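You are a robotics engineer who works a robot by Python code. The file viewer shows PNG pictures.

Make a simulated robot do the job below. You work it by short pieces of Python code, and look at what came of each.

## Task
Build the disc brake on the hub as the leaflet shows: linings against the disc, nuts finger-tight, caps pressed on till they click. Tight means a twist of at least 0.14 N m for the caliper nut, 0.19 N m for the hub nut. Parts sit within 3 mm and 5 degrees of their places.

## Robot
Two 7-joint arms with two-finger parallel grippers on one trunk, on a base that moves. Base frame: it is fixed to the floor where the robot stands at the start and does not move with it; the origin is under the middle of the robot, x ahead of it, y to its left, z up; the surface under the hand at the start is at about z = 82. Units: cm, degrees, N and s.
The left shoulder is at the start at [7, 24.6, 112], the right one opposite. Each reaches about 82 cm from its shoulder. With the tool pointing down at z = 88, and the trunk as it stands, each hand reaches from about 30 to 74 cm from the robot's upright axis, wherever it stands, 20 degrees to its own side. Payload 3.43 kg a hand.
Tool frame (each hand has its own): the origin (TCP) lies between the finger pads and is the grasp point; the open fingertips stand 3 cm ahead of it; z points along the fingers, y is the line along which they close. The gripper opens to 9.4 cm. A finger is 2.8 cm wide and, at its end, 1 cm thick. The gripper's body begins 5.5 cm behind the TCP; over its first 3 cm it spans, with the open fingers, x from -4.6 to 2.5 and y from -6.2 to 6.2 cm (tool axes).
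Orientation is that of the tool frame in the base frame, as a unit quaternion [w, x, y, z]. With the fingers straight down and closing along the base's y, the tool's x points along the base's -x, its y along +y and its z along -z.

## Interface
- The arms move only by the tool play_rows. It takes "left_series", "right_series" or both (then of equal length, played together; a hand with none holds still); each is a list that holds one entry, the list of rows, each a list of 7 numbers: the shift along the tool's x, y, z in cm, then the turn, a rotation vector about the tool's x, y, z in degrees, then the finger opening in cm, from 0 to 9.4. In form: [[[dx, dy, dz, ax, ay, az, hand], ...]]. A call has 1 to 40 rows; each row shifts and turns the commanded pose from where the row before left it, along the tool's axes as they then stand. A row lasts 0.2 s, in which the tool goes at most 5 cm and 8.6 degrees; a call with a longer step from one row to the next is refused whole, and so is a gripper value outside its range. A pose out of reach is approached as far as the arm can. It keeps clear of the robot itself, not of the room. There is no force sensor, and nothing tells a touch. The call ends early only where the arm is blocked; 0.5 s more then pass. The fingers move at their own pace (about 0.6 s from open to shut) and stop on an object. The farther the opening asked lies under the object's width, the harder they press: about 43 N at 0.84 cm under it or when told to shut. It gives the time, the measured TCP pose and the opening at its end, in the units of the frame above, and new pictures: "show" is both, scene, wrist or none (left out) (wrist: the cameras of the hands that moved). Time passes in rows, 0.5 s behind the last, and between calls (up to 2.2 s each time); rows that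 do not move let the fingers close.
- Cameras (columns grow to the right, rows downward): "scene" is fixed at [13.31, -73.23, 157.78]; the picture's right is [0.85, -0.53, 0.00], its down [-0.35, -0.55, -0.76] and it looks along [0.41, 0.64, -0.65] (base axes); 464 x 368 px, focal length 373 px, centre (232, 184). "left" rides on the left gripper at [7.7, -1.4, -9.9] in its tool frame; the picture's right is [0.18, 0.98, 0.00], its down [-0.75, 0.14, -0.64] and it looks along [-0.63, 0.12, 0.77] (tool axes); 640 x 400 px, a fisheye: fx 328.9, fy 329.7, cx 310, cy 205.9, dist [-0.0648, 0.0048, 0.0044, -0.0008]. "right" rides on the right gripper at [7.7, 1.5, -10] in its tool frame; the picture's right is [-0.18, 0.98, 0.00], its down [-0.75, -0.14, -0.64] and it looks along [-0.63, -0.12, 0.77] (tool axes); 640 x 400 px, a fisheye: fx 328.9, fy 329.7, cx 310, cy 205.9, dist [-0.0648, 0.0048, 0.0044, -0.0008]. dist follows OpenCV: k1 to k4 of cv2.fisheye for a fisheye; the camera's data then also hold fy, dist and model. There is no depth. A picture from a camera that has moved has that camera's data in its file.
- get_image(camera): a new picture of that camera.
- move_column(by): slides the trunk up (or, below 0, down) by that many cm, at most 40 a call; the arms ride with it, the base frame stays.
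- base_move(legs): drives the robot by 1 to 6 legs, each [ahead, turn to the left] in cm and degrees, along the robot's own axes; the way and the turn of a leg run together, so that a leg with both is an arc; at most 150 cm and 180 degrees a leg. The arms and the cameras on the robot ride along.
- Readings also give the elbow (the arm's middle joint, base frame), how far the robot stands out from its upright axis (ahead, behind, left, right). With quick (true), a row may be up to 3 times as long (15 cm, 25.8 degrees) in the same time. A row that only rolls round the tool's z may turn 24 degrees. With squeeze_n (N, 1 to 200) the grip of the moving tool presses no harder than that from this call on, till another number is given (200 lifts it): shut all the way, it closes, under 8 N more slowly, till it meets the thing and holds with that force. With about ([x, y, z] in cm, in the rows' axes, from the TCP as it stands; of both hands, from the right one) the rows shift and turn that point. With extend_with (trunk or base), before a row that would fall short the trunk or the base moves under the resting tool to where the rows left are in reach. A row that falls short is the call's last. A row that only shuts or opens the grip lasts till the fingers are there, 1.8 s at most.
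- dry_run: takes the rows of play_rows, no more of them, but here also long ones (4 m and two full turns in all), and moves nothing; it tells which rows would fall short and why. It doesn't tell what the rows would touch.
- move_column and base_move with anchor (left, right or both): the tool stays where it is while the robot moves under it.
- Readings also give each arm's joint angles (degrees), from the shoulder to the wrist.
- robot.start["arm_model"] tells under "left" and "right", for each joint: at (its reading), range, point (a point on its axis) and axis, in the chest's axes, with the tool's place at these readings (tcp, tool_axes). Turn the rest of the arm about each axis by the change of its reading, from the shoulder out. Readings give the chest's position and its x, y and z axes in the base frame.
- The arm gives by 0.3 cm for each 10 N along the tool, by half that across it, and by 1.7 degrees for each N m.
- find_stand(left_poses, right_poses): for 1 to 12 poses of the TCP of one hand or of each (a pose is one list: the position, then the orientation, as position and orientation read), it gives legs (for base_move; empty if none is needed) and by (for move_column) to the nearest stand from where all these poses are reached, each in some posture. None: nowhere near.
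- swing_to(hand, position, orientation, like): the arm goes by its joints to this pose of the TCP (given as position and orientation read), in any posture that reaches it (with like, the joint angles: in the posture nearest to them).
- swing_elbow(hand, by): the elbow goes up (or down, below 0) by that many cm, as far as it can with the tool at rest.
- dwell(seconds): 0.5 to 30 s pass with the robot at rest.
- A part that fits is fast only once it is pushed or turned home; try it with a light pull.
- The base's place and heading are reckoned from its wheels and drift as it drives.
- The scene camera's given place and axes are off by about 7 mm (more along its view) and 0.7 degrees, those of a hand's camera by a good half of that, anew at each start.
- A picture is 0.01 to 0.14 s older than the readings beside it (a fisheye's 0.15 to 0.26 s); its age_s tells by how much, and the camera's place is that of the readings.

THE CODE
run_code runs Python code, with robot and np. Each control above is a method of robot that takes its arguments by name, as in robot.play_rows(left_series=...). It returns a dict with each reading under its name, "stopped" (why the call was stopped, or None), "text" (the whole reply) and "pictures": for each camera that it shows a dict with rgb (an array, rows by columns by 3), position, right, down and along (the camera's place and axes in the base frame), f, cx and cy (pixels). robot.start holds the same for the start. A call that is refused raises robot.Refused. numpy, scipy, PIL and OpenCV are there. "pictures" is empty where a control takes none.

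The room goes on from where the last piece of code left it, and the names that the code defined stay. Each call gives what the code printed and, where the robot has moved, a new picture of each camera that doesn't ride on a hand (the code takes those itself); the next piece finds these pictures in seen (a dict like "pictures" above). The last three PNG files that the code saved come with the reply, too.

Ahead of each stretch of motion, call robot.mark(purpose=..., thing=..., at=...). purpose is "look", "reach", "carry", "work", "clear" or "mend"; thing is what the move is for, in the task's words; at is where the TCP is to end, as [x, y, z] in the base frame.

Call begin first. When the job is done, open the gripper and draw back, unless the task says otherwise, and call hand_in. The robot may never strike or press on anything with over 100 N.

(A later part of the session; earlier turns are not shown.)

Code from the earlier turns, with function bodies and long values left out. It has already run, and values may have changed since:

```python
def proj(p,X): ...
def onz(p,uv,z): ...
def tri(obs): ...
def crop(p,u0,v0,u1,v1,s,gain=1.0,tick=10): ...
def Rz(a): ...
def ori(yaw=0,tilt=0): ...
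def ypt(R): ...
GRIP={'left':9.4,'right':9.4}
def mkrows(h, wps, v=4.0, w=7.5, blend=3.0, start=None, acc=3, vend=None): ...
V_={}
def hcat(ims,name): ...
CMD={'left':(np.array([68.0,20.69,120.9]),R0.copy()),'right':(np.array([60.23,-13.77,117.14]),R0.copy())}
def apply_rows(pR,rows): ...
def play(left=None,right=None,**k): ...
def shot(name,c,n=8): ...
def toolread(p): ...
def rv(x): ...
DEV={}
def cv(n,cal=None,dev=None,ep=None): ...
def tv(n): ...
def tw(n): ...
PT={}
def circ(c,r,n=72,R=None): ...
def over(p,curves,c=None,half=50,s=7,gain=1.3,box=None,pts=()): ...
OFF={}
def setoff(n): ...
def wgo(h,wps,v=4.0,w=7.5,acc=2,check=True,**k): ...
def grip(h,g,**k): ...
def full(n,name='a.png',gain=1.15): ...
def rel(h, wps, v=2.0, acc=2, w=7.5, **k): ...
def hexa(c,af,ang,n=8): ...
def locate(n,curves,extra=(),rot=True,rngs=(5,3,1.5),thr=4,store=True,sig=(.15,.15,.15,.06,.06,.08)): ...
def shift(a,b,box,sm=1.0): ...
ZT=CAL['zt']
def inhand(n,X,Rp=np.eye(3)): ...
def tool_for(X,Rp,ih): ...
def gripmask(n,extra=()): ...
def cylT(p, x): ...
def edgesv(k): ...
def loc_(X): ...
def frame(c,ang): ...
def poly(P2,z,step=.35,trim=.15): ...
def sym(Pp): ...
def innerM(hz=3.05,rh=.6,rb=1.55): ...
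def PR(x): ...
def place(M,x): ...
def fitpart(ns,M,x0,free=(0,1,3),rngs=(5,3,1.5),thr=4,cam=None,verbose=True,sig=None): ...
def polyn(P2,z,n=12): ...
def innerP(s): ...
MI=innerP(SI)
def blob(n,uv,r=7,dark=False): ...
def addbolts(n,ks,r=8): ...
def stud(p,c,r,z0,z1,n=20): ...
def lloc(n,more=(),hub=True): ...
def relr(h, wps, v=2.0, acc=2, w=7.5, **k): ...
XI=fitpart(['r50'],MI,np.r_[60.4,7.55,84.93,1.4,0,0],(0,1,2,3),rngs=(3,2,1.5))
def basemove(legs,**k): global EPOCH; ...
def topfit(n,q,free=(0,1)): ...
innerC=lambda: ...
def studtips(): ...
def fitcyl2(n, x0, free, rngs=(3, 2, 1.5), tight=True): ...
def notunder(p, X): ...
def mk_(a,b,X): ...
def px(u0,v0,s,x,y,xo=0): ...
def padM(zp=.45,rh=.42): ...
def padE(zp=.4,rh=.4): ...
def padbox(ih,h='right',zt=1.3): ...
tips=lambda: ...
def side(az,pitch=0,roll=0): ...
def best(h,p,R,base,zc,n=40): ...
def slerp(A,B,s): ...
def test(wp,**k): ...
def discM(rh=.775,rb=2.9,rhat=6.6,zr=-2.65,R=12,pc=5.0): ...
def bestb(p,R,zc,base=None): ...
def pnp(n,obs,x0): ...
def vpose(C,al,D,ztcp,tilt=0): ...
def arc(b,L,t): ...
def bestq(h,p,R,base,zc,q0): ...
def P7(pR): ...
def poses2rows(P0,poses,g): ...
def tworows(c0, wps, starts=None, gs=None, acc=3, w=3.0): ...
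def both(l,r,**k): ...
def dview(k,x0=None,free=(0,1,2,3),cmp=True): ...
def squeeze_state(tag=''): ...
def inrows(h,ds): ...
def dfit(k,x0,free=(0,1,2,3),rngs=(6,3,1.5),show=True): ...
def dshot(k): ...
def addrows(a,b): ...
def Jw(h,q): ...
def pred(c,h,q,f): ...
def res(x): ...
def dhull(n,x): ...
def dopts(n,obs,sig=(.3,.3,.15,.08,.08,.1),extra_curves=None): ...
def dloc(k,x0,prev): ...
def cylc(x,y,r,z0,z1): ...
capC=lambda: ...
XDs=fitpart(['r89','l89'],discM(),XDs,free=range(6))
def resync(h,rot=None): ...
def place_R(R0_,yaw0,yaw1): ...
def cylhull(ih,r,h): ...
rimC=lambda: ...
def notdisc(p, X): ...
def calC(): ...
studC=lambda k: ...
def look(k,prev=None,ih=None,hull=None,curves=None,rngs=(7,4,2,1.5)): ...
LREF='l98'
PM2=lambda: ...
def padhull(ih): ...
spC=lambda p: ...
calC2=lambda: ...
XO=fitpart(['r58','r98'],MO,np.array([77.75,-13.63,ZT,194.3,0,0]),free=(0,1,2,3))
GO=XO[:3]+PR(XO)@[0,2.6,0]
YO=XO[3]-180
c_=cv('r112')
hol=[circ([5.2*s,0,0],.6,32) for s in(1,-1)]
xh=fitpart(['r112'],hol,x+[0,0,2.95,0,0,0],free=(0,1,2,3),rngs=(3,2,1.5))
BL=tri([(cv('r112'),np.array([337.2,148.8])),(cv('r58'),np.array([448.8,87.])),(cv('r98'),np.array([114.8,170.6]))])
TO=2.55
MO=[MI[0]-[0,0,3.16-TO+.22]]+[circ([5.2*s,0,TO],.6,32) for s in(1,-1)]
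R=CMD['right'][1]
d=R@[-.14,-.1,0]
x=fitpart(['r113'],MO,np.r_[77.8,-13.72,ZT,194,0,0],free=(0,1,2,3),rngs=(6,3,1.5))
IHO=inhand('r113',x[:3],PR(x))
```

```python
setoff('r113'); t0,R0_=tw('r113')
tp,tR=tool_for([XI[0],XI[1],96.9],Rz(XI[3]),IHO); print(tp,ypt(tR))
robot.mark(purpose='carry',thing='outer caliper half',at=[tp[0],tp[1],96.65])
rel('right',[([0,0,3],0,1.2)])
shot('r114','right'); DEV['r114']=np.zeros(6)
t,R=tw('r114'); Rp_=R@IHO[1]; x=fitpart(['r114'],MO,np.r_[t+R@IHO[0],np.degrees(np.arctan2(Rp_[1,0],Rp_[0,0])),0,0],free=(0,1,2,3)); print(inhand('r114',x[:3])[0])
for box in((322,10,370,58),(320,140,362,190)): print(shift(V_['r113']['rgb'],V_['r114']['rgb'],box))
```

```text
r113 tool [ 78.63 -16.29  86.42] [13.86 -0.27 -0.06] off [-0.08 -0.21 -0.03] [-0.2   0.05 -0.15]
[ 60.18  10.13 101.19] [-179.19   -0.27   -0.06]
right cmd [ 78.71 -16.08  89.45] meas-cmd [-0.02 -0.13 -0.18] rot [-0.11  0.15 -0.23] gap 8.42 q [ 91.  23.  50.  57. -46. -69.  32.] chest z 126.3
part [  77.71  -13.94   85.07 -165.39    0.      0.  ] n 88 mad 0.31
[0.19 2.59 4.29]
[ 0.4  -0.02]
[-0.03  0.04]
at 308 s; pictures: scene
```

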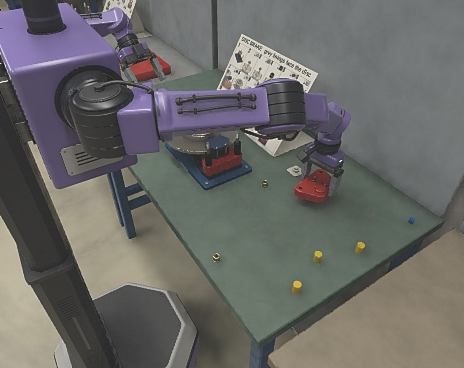

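```python
t1,R1=tw('r114')
wgo('right',[([75,-14,97],Rz(45)@R0_,0,3),([66,-4,103],Rz(115)@R0_,0,3),(tp+[0,-.5,1.5],tR,0,3),(tp,tR,0,1)],w=8.2)
def outhull(ih): return np.concatenate([np.c_[MI[0][:,:2]*1.03,np.full(len(MI[0]),z)] for z in(0,TO)])@ih[1].T+ih[0]
shot('r115','right'); shot('l115','left'); full('r115','a.png'); crop(V_['l115'],200,130,360,240,7,gain=1.4).save('b.png')
```

```text
right cmd [ 60.26  10.33 101.22] meas-cmd [-0.01  0.01 -0.19] rot [ 0.2   0.1  -0.38] gap 8.42 q [ 96.  13.  74.  96. -60. -89. -73.] chest z 126.17
at 313 s; pictures: scene, a.png, b.png
```

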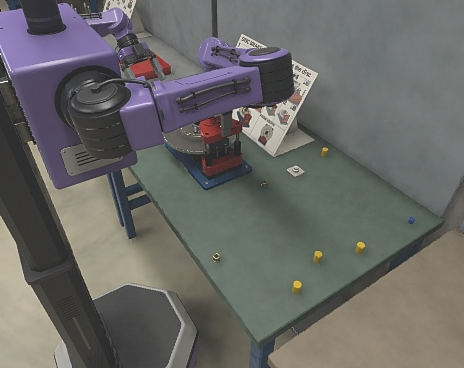

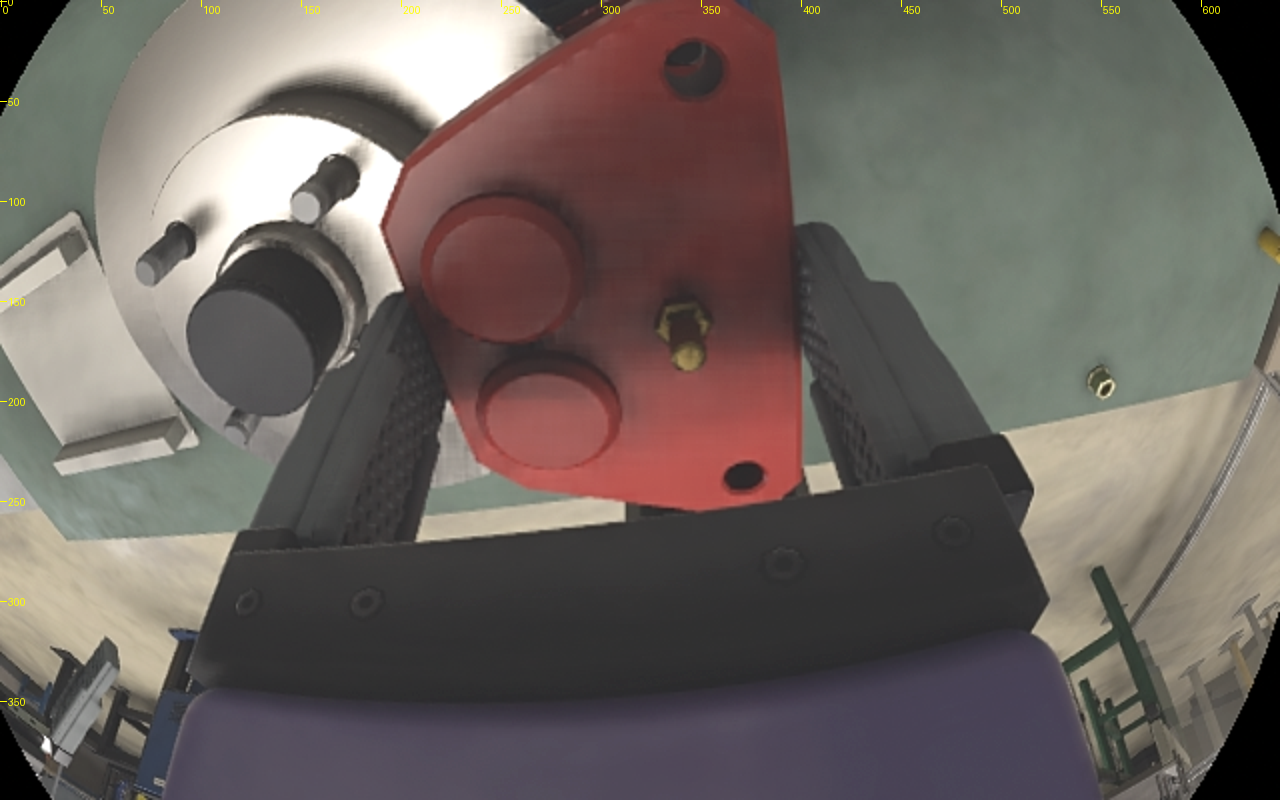

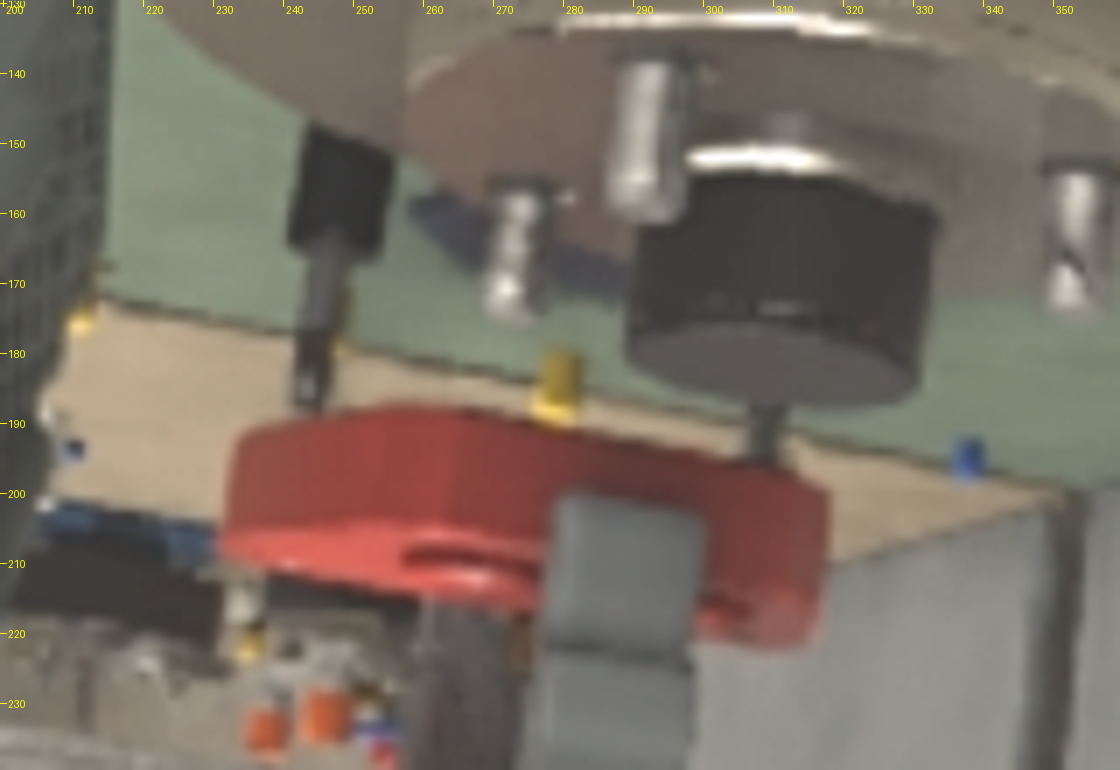

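```python
DEV['r115']=np.zeros(6); DEV['l115']=DEV[LREF].copy(); V_['l115']['_tr']=toolread(V_[LREF])
hubC2=lambda:capC()[:1]+[circ(PT[k],.48,20) for k in('w_fr','w_fl')]+place([circ([0,0,0],6.6,72)],XDs)+rimC()
t,R=locate('r115',hubC2(),extra=[outhull(IHO)],rngs=(7,4,2,1.5))
def yawof(Rp_): return np.degrees(np.arctan2(Rp_[1,0],Rp_[0,0]))
x=fitpart(['r115'],MO,np.r_[t+R@IHO[0],yawof(R@IHO[1]),0,0],free=(0,1,2,3)); print(inhand('r115',x[:3])[0])
print([x[:3]+PR(x)@[s*5.2,0,0] for s in(1,-1)],PT['c_f'],PT['c_n'])
over(cv('r115'),hubC2()+place(MO,x)+[circ(PT['c_f'],.36,24),circ(PT['c_f']-[0,0,.15],.44,24)],box=(40,0,420,260),s=3,gain=1.4).save('a.png')
over(cv('r115'),[circ(PT['c_f'],.36,24),circ(PT['c_f']-[0,0,.15],.44,24)]+place([circ([5.2,0,0],.56,32)],x),box=(315,5,380,60),s=14,gain=2.5).save('b.png')
over(cv('l115'),tips()+[m for m in place([MI[0]-[0,0,3.16],MO[0]],x)],box=(220,160,330,230),s=10,gain=1.4).save('c.png')
```

```text
r115 tool [ 60.23  10.12 101.17] [-179.34   -0.36   -0.49] dev [ 0.15  0.01  0.15  0.05 -0.03 -0.02] n 105 mad 0.44 | tool-cmd [-0.03 -0.21 -0.05] [ 0.23 -0.03 -0.29]
part [60.48  7.55 96.89  1.45  0.    0.  ] n 67 mad 0.53
[0.19 2.61 4.26]
[array([65.68,  7.68, 96.89]), array([55.28,  7.42, 96.89])] [65.62  7.66 96.07] [55.22  7.29 96.18]
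at 313 s; pictures: a.png, b.png, c.png
```

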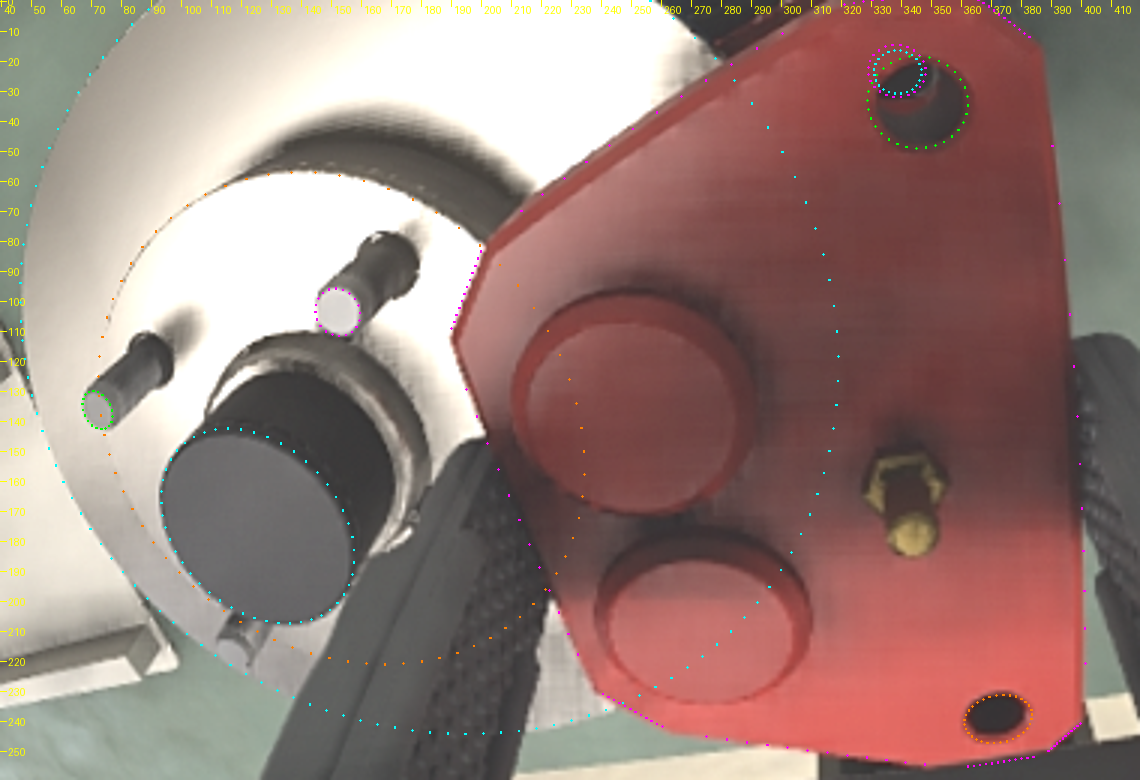

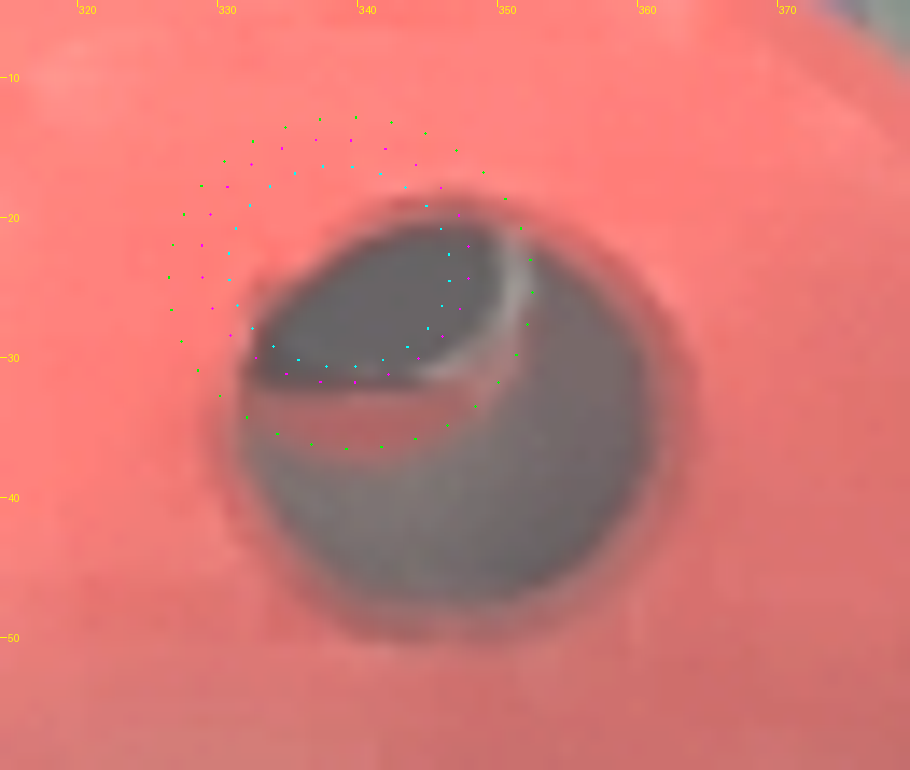

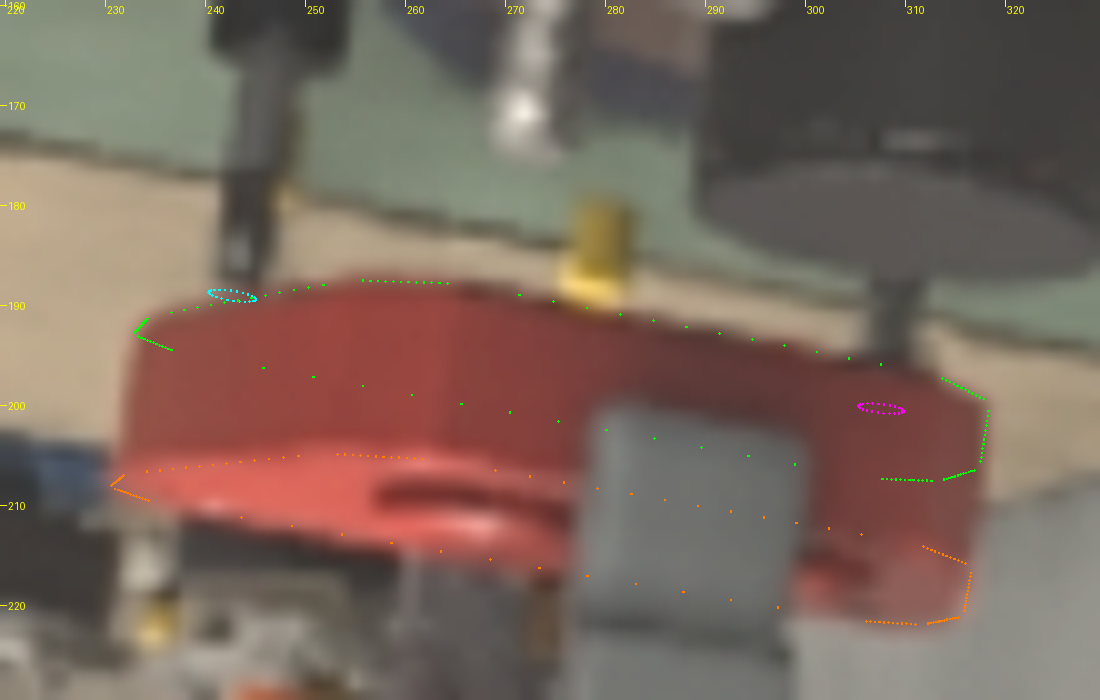

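```python
IHO=inhand('r115',x[:3],PR(x))
relr('right',[([-.02,-.17,-.4],[0,0,.4],.3),([-.02,-.17,-1.7],[0,0,.4],.35)])
Xb,Rb=look(116,115,IHO,outhull(IHO),curves=hubC2())
for box in((322,10,370,58),(320,140,362,190)): print(shift(V_['r115']['rgb'],V_['r116']['rgb'],box))
hcat([crop(V_['r116'],315,5,380,60,10,gain=2.2),crop(V_['l116'],220,150,330,230,7,gain=1.4)],'a.png')
```

```text
right cmd [60.24 10.16 99.52] meas-cmd [ 0.09  0.01 -0.06] rot [ 0.31  0.21 -0.44] gap 8.42 q [ 95.  13.  73.  96. -62. -87. -74.] chest z 126.17
r116 tool [60.23 10.01 99.43] [-178.98   -0.23   -0.55] dev [ 0.12  0.11 -0.05  0.03 -0.05 -0.03] n 95 mad 0.43 | tool-cmd [-0.   -0.15 -0.1 ] [ 0.29  0.1  -0.33]
part [60.49  7.45 95.14] axis [ 0. -0.  1.]
[-0.1  0.1]
[ 0.11 -0.07]
at 315 s; pictures: scene, a.png
```

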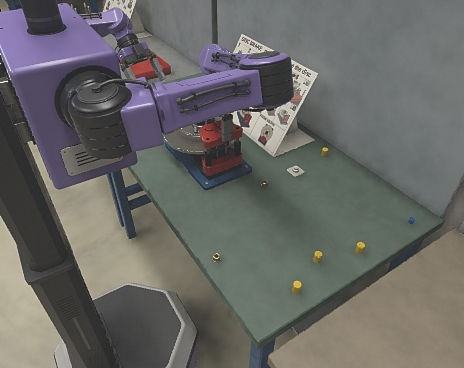

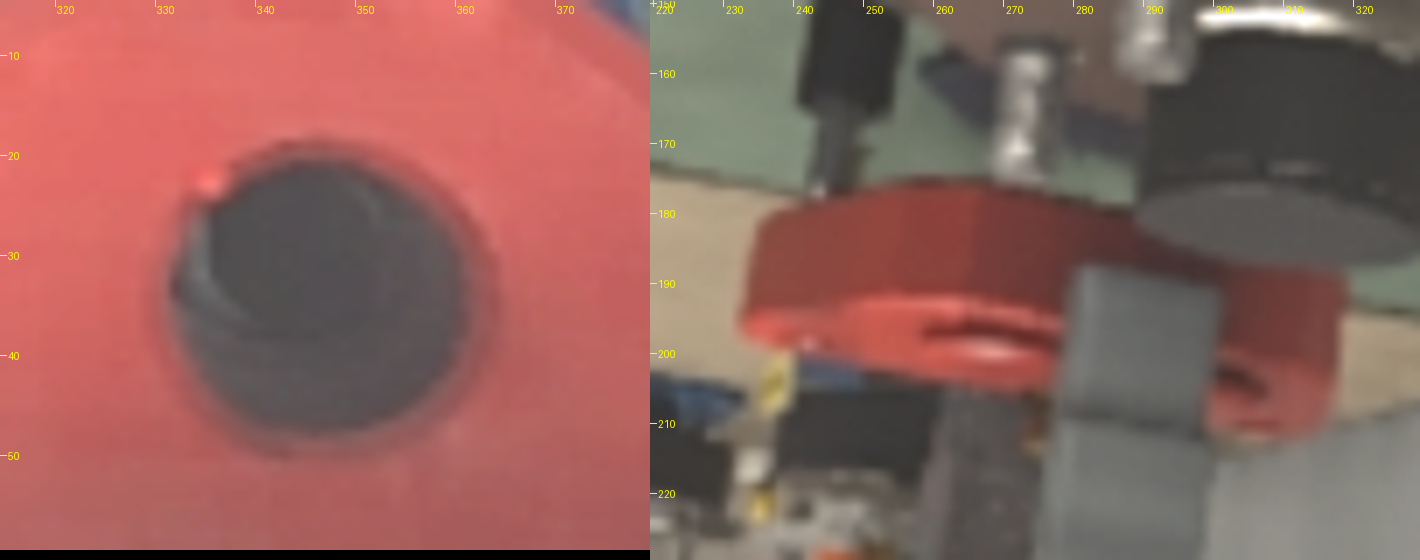

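```python
rel('right',[([0,0,-2.2],0,.8),([0,0,-2.95],0,.35)])
Xb,Rb=look(117,116,IHO,outhull(IHO),curves=hubC2())
for box in((320,140,362,190),): print(shift(V_['r115']['rgb'],V_['r117']['rgb'],box))
hcat([crop(V_['r117'],130,0,430,270,3,gain=1.6),crop(V_['l117'],230,140,340,220,6,gain=1.4)],'a.png')
```

```text
right cmd [60.24 10.16 96.57] meas-cmd [-0.03  0.03  0.38] rot [-0.26  0.09 -0.1 ] gap 8.42 q [ 92.  12.  72.  94. -65. -86. -74.] chest z 126.37
r117 tool [60.16 10.04 96.79] [-178.68   -0.3    -0.01] dev [ 0.12  0.06 -0.04  0.01 -0.03 -0.02] n 89 mad 0.44 | tool-cmd [-0.08 -0.13  0.21] [-0.26  0.02 -0.04]
part [60.43  7.43 92.53] axis [0.   0.01 1.  ]
[-0.14 -0.18]
at 317 s; pictures: scene, a.png
```

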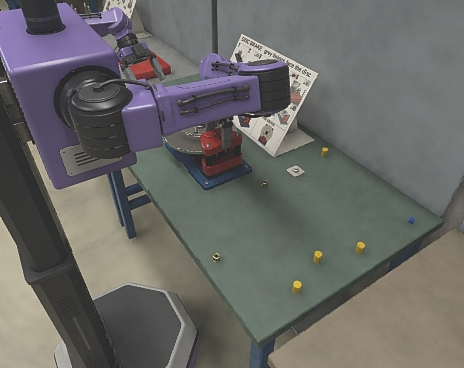

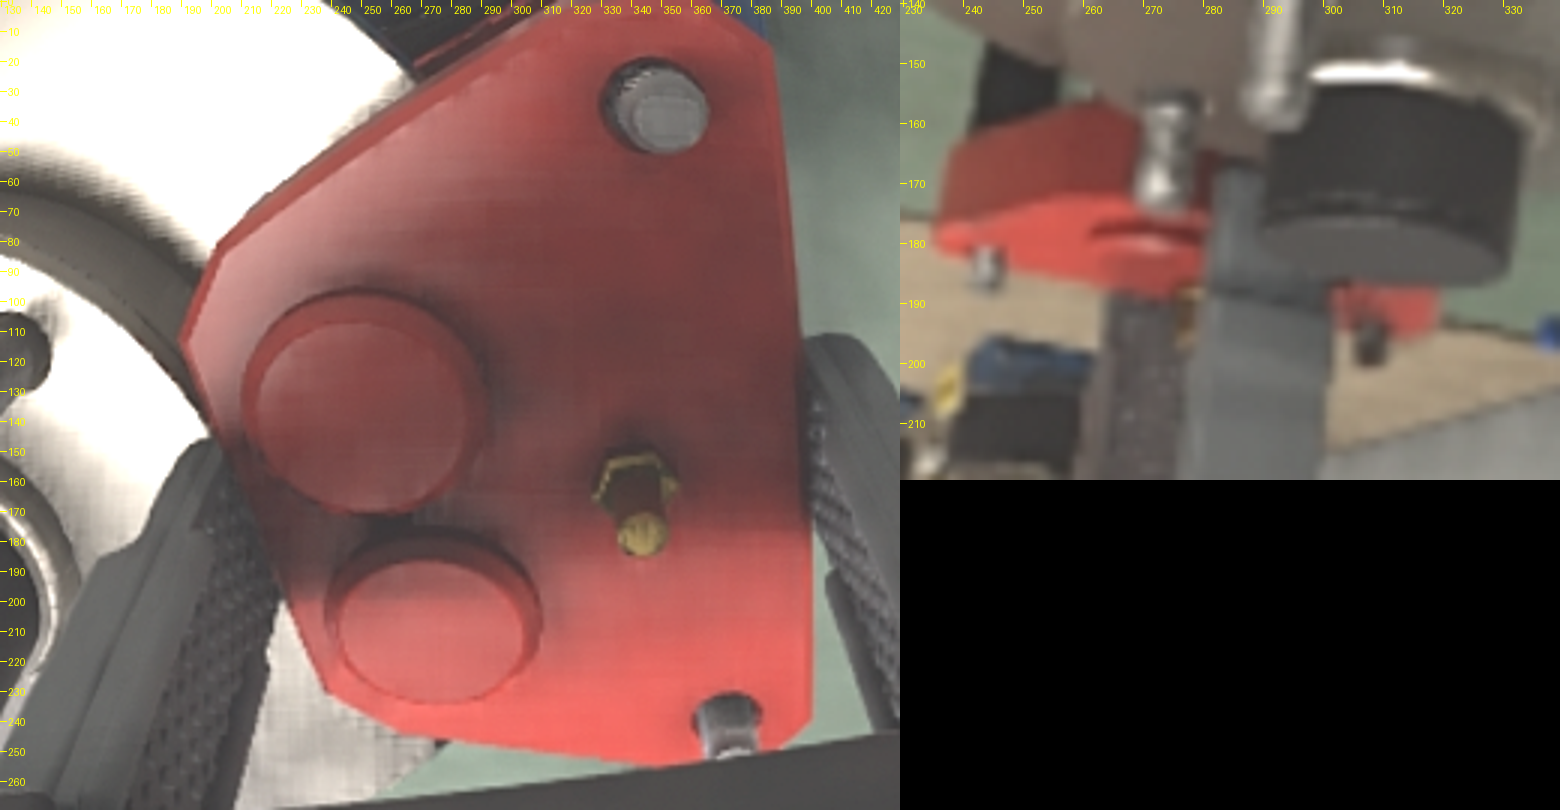

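```python
robot.mark(purpose='clear',thing='outer caliper half',at=[60.2,10.0,103])
rows=[[0,0,-.1,0,0,0,9.4]]; GRIP['right']=9.4; st=apply_rows(CMD['right'],rows)
rows+=mkrows('right',[(st[0]+[0,0,6.5],None,9.4,2.5)],start=st,acc=2)
play(right=rows)
look(118,116,curves=hubC2()+tips())
XOs=fitpart(['r118'],MO,np.r_[60.43,7.43,92.45,1.9,0,0],free=range(6))
XOs=fitpart(['r118'],MO,np.r_[60.43,7.43,92.45,1.9,0,0],free=(0,1,2,3))
over(cv('r118'),place(MO,XOs)+tips(),box=(130,0,430,220),s=4,gain=1.5).save('a.png')
hcat([over(cv('l%d'%k),tips()+place([MI[0]-[0,0,3.16],MO[0]],XOs),box=(230,145,330,210),s=7,gain=1.4) for k in(117,118)],'b.png')
print(shift(V_['l117']['rgb'],V_['l118']['rgb'],(234,158,262,190)))
```

```text
right cmd [ 60.24  10.16 103.17] meas-cmd [ 0.01  0.07 -0.18] rot [ 0.2  -0.13  0.02] gap 9.38 q [ 98.  14.  75.  97. -57. -90. -73.] chest z 126.31
r118 tool [ 60.12  10.07 102.73] [-178.64   -0.55   -0.42] dev [ 0.05  0.02 -0.22  0.01 -0.05 -0.08] n 148 mad 0.48 | tool-cmd [-0.12 -0.09 -0.44] [ 0.16 -0.22  0.  ]
part [60.42  7.43 92.56  1.78 -0.09  0.78] n 120 mad 0.36
part [60.44  7.43 92.6   2.02  0.    0.  ] n 124 mad 0.32
[ 0.24 -0.06]
at 318 s; pictures: scene, a.png, b.png
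```

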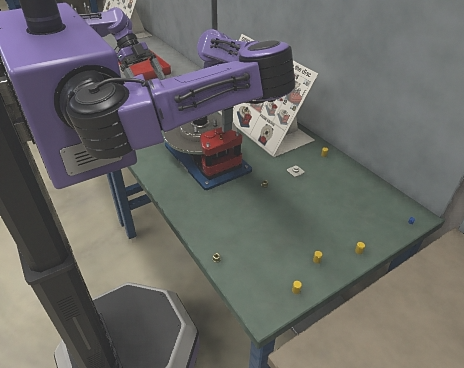

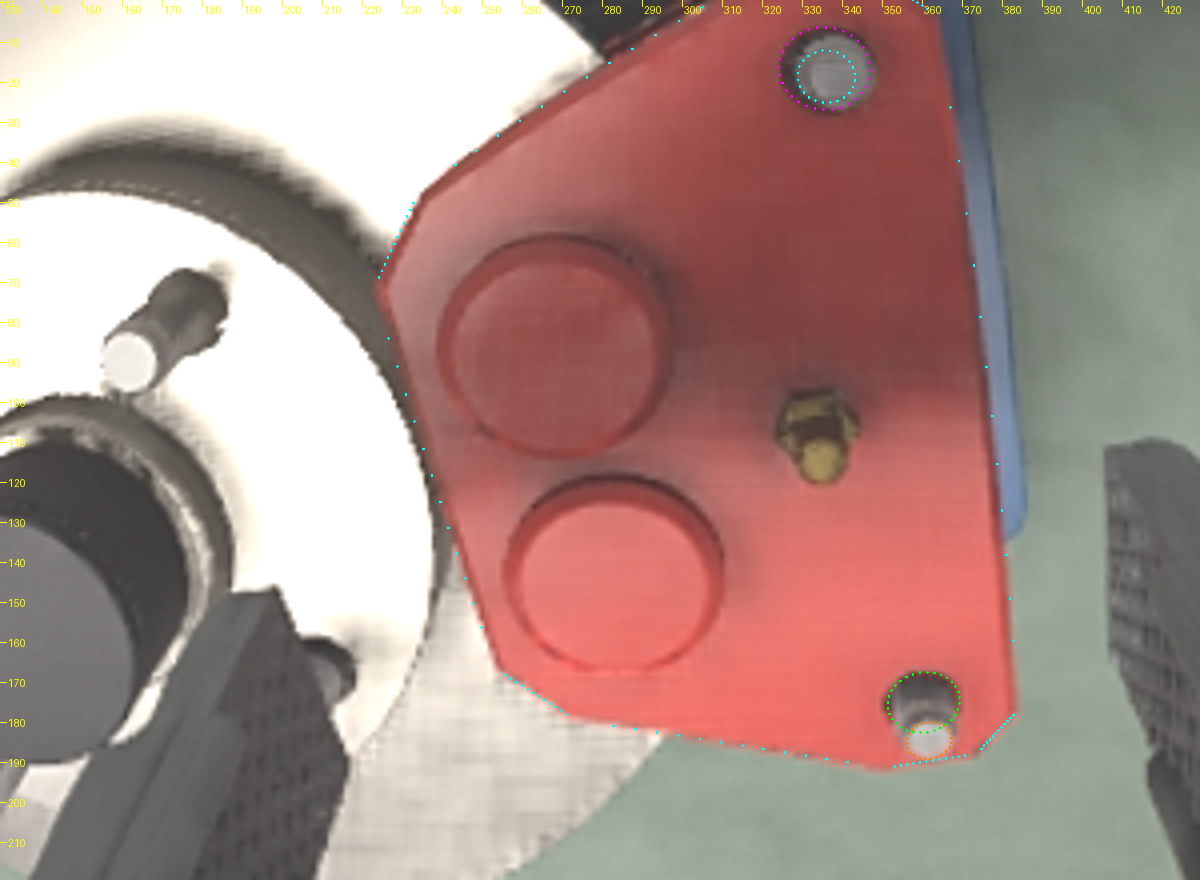

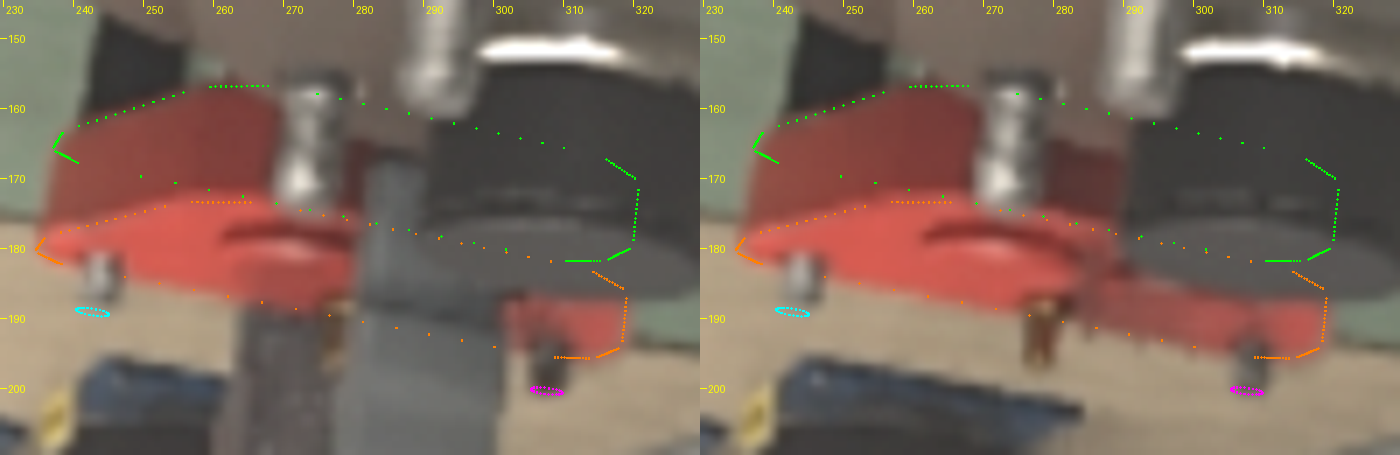

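```python
def seen_in(X,dmax=36):
    out=[]
    for n in V_:
        p=V_[n]
        if p['cam']=='scene': continue
        c_=cv(n); uv=proj(c_,np.array(X,float)); d=np.linalg.norm(c_['position']-X)
        if 14<uv[0]<626 and 12<uv[1]<388 and (X-c_['position'])@c_['along']>0 and d<dmax and gripmask(n)[int(uv[1]),int(uv[0])]: out.append((round(d),n,uv.round().tolist()))
    return sorted(out)
A=seen_in(np.array([68.5,-3.5,82.7])); B=seen_in(np.array([41.3,-21,82.7]),45); print(A); print(B)
hcat([over(cv(n),[],c=[68.5,-3.5,82.7],half=22,s=8,gain=1.5) for _,n,_ in A[:4]],'a.png')
hcat([over(cv(n),[],c=[41.3,-21,82.7],half=22,s=8,gain=1.5) for _,n,_ in B[:4]],'b.png')
```

```text
[(27, 'r104', [83.0, 83.0]), (27, 'r45', [23.0, 74.0]), (30, 'r44', [60.0, 55.0]), (33, 'r103', [124.0, 58.0]), (33, 'r105', [126.0, 54.0]), (34, 'r102', [135.0, 53.0]), (36, 'r18', [51.0, 18.0])]
[(17, 'r53', [448.0, 131.0]), (20, 'r52', [432.0, 110.0]), (22, 'r107', [565.0, 181.0]), (24, 'r106', [548.0, 157.0])]
at 318 s; pictures: a.png, b.png
```

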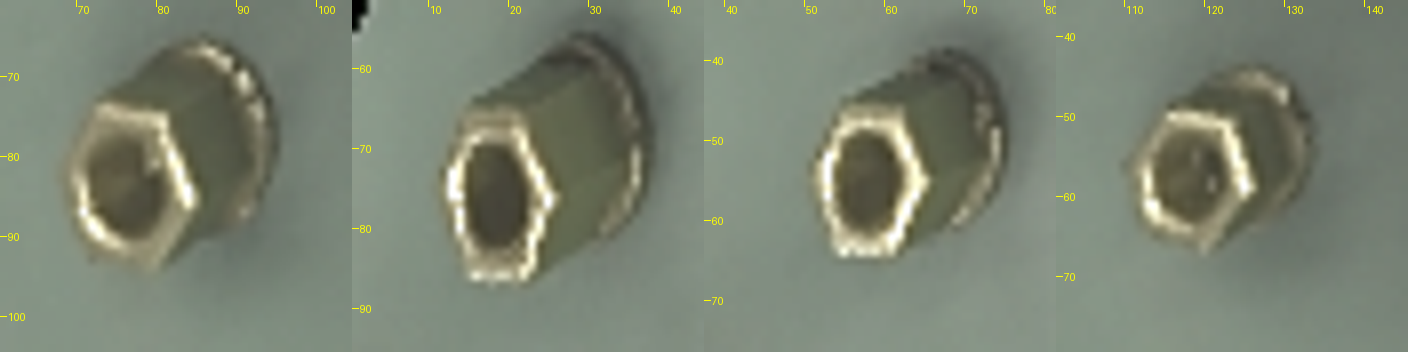

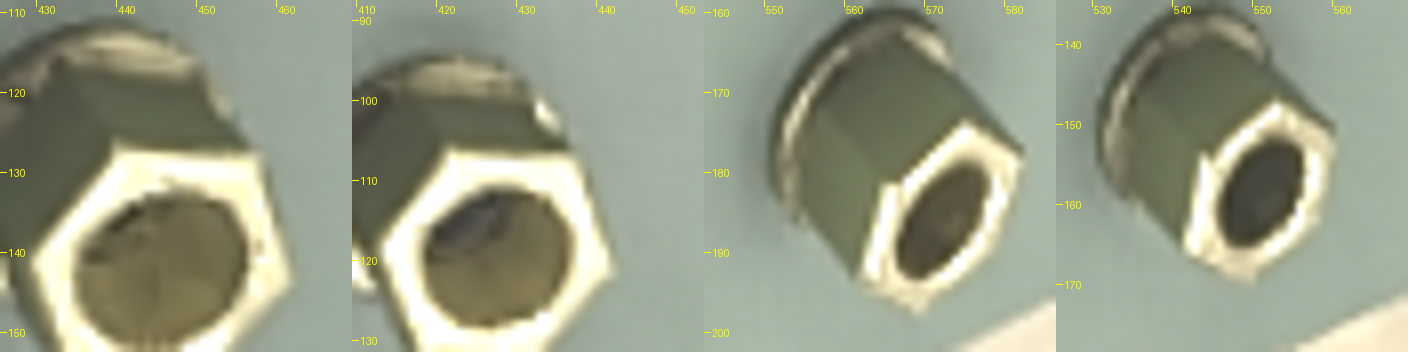

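```python
def nutM(af=1.45,h=1.6,rf=1.0,rh=.54): return [hexa([0,0,h],af,0,6),circ([0,0,h],rh,24)]
def corners(n,uvs,z):
    return np.array([onz(cv(n),np.array(u,float),z) for u in uvs])
T1=tri([(cv('r104'),np.array([76.3,83.6])),(cv('r45'),np.array([18.3,76.])),(cv('r44'),np.array([57.5,55.])),(cv('r103'),np.array([118.3,56.8]))]); print(T1)
T2=tri([(cv('r53'),np.array([445.3,142.3])),(cv('r52'),np.array([427.5,119.5])),(cv('r107'),np.array([572.2,186.])),(cv('r106'),np.array([551.2,158.5]))]); print(T2)
for n,c0,uvs in(('r104',(76.3,83.6),[(73,73.5),(80.8,75),(85,86),(79.5,94)]),('r45',(18.3,76),[(15.5,65),(21.3,65.5),(25.7,76.3),(22.3,86),(15,86.7)]),('r53',(445.3,142.3),[(429.3,142),(440,126.5),(457.7,128),(461.8,143.7)]),('r107',(572.2,186),[(575.3,173.8),(582.2,177.7),(565,181.7),(562.3,193),(569.3,197.8)])):
    P_=corners(n,[c0]+uvs,83.55); d=P_[1:]-P_[0]; print(n,P_[0],np.hypot(d[:,0],d[:,1]).round(2),(np.degrees(np.arctan2(d[:,1],d[:,0]))%60).round())
```

```text
(array([68.56, -3.84, 83.41]), [0.71137863025878, 0.7390672640849089, 0.7466902359517159, 0.7463942192939532])
(array([ 41.81, -20.8 ,  83.57]), [1.0313814747226824, 1.1548298324539976, 1.9667508194790406, 1.4904082958321687])
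r104 [68.37 -3.8  83.55] [0.88 0.88 0.93 0.9 ] [ 8. 11.  6.  5.]
r45 [68.58 -3.92 83.55] [0.9  0.93 0.94 0.88 1.02] [59. 11. 10.  9.  7.]
r53 [ 41.79 -20.85  83.55] [0.86 0.95 0.97 0.95] [54. 51. 50. 51.]
r107 [ 41.61 -20.97  83.55] [0.93 0.96 1.   0.9  0.96] [51. 50. 50. 44. 54.]
at 318 s; pictures: none, as the robot has not moved
```

```python
OFF['right']=(np.array([-.1,-.15,-.1]),rv([0,0,-.2]))
robot.mark(purpose='reach',thing='far caliper nut',at=[68.5,-3.84,85.35])
wgo('right',[([66,-1,102.5],ori(185),5),([68.5,-3.84,96],ori(188),3.2),([68.5,-3.84,88],ori(188),3.0,2.5)])
shot('r119','right'); DEV['r119']=np.zeros(6)
NM=lambda af=1.58,h=1.58,rh=.55:[hexa([0,0,h],af,0,6),circ([0,0,h],rh,24)]
print(NM()[0][:2])
X=tw('r119'); full('r119','a.png')
```

```text
right cmd [68.6  -3.69 88.1 ] meas-cmd [ 0.01 -0.05 -0.21] rot [-0.02  0.23 -0.05] gap 2.98 q [  80.   27.   72.   83.  -74.  -79. -107.] chest z 126.31
[[0.72 0.49 1.58]
 [0.59 0.57 1.58]]
at 321 s; pictures: scene, a.png
```

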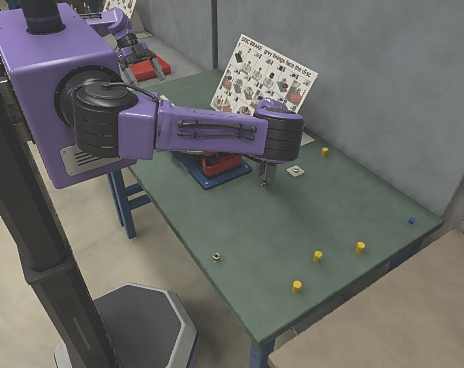

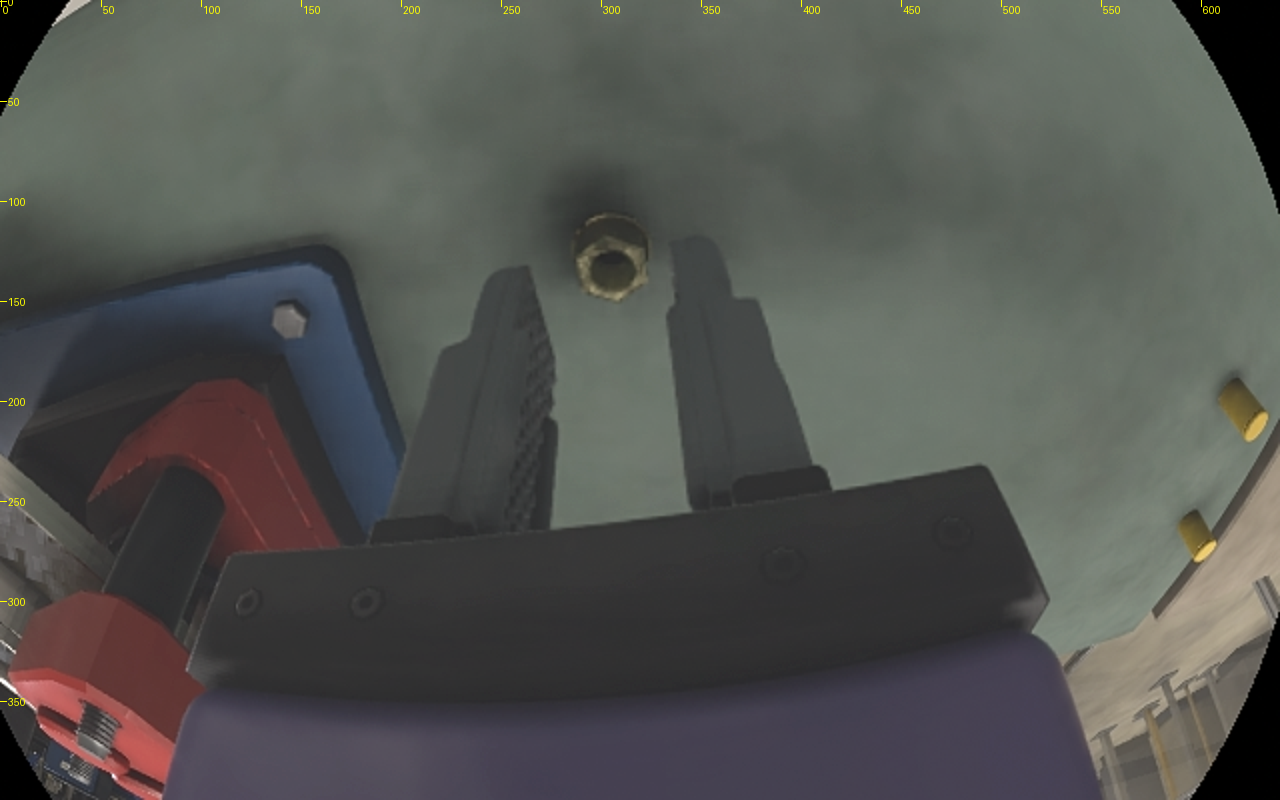

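```python
X=onz(cv('r119'),np.array([306.5,134.5]),ZT+1.58)
N1=fitpart(['r119'],NM(),np.r_[X[:2],ZT,38,0,0],free=(0,1,3),rngs=(3,2,1.5)); print(inhand('r119',N1[:3])[0],(N1[3]-90-ypt(tw('r119')[1])[0]+30)%60-30,tw('r119')[0])
hcat([over(cv('r119'),place(NM()+[circ([0,0,.15],1.0,36)],N1),box=(275,98,335,158),s=12,gain=1.8),over(cv('r119'),[circ([*PT['c_f'][:2],z],.48,24) for z in(95.05,96.07)]+[circ([*PT['c_f'][:2],92.35],1.07,24)],box=(10,280,110,395),s=7,gain=1.8)],'a.png')
```

```text
part [68.57 -4.02 81.93 39.79  0.    0.  ] n 40 mad 0.4
[0.17 0.09 5.99] 1.4869468440807339 [68.41 -3.95 87.93]
at 321 s; pictures: a.png
```

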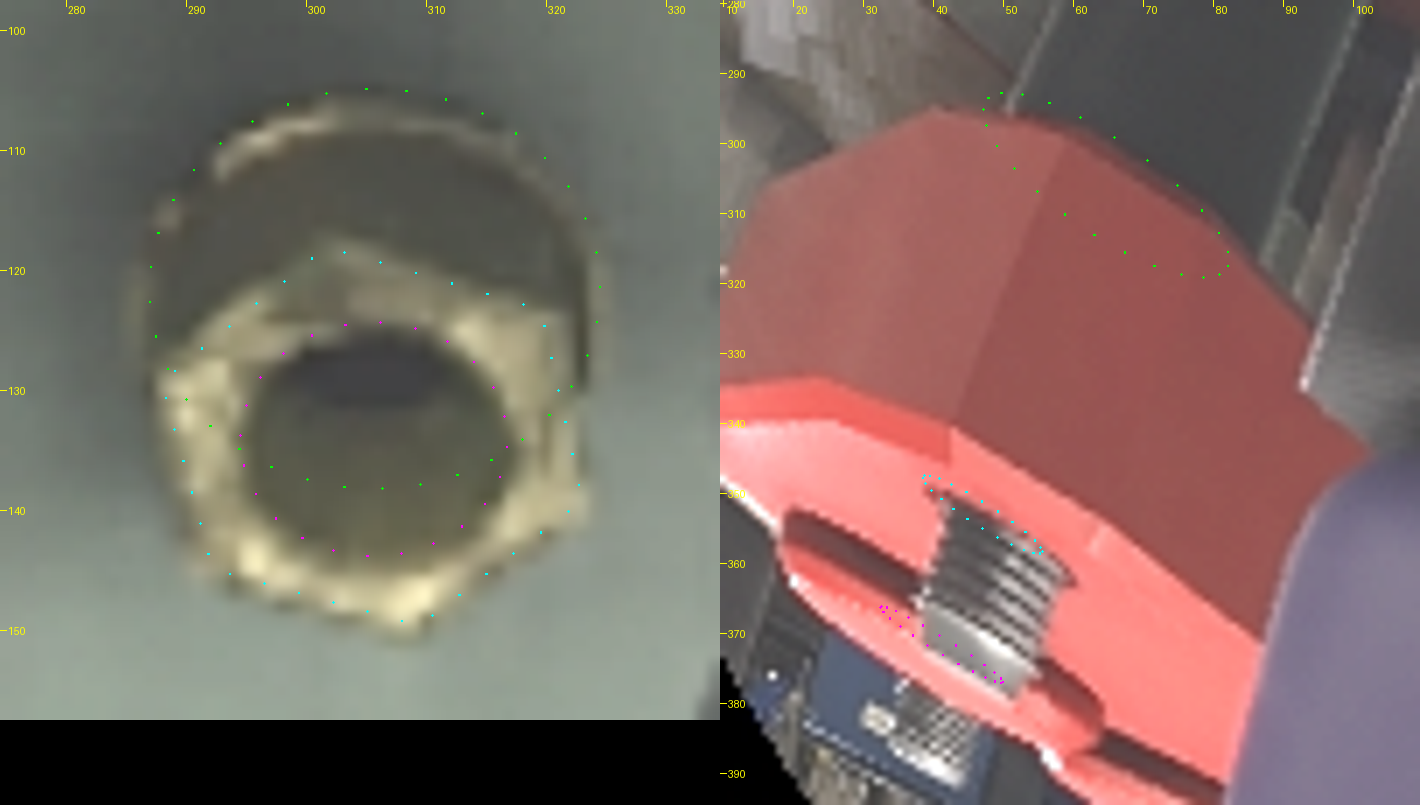

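```python
N1=fitpart(['r119'],NM(1.68,1.58,.57),N1,free=(0,1,3),rngs=(3,2,1.5)); ih=inhand('r119',N1[:3])[0]; da=(N1[3]-90-ypt(tw('r119')[1])[0]+30)%60-30; print(ih,da)
d=tw('r119')[1]@[ih[0],ih[1],0]
relr('right',[(d+[0,0,-1],[0,0,da],1.2),(d+[0,0,-2.58],[0,0,da],.9)])
shot('r120','right'); DEV['r120']=np.zeros(6)
x=fitpart(['r120'],NM(1.68,1.58,.57),N1,free=(0,1,3),rngs=(5,3,1.5)); print(inhand('r120',x[:3])[0],(x[3]-90-ypt(tw('r120')[1])[0]+30)%60-30,tw('r120')[0])
over(cv('r120'),place(NM(1.68,1.58,.57)+[circ([0,0,.15],1.05,36)],x),box=(255,115,355,205),s=10,gain=2).save('a.png')
```

```text
part [68.53 -4.01 81.93 32.57  0.    0.  ] n 43 mad 0.29
[0.13 0.08 5.99] -5.739895920189753
right cmd [68.74 -3.75 85.52] meas-cmd [-0.11 -0.03 -0.15] rot [-0.12  0.34 -0.05] gap 2.98 q [  78.   25.   71.   79.  -76.  -76. -103.] chest z 126.31
part [68.59 -4.11 81.93 25.32  0.    0.  ] n 27 mad 0.57
[0.04 0.09 3.42] -7.231983112063034 [68.56 -4.02 85.36]
at 323 s; pictures: scene, a.png
```

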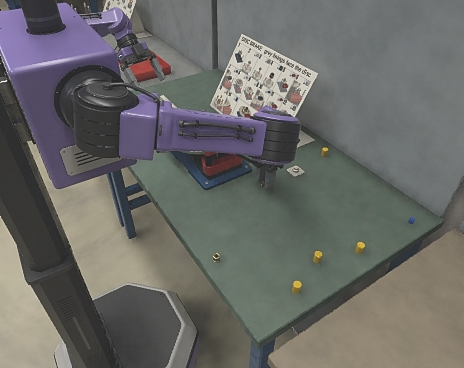

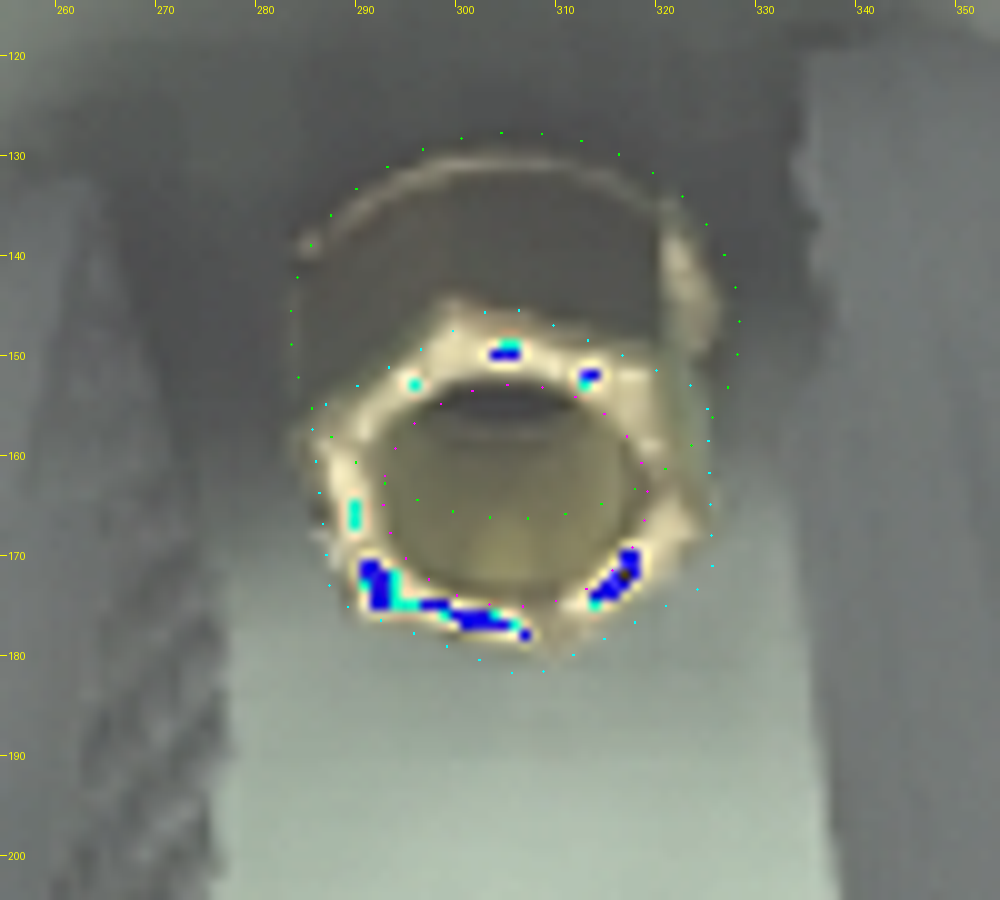

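```python
def hexfit(n,uvs,z):
    P_=onz(tv(n),np.array(uvs,float),z); c=P_.mean(0); d=P_-c; a=np.degrees(np.arctan2(d[:,1],d[:,0])); print(n,'centre',c,'R',np.hypot(d[:,0],d[:,1]).mean().round(3),'ang',((a+30)%60-30).mean().round(1)); return c
for z in(1.7,1.84): hexfit('r120',[(299.5,144.3),(320.5,151),(324.5,168),(309.5,180),(290,176),(286,158)],z)
for z in(4.27,4.41): hexfit('r119',[(301.8,117),(321,123.8),(323.5,140),(309,150.3),(290.7,145),(287.3,129.3)],z)
play(right=[[0,0,0,0,0,0,0]],squeeze_n=25)
shot('r121','right'); DEV['r121']=np.zeros(6)
crop(V_['r121'],255,115,355,205,10,gain=1.6).save('a.png')
```

```text
r120 centre [0.19 0.07 1.7 ] R 0.896 ang -2.8
r120 centre [0.1  0.06 1.84] R 0.906 ang -2.8
r119 centre [0.23 0.1  4.27] R 0.945 ang 0.4
r119 centre [0.16 0.08 4.41] R 0.954 ang 0.4
right cmd [68.74 -3.75 85.52] meas-cmd [-0.13 -0.02 -0.19] rot [0.22 0.23 0.06] gap 1.65 q [  78.   25.   71.   80.  -76.  -75. -104.] chest z 126.31
at 323 s; pictures: scene, a.png
```

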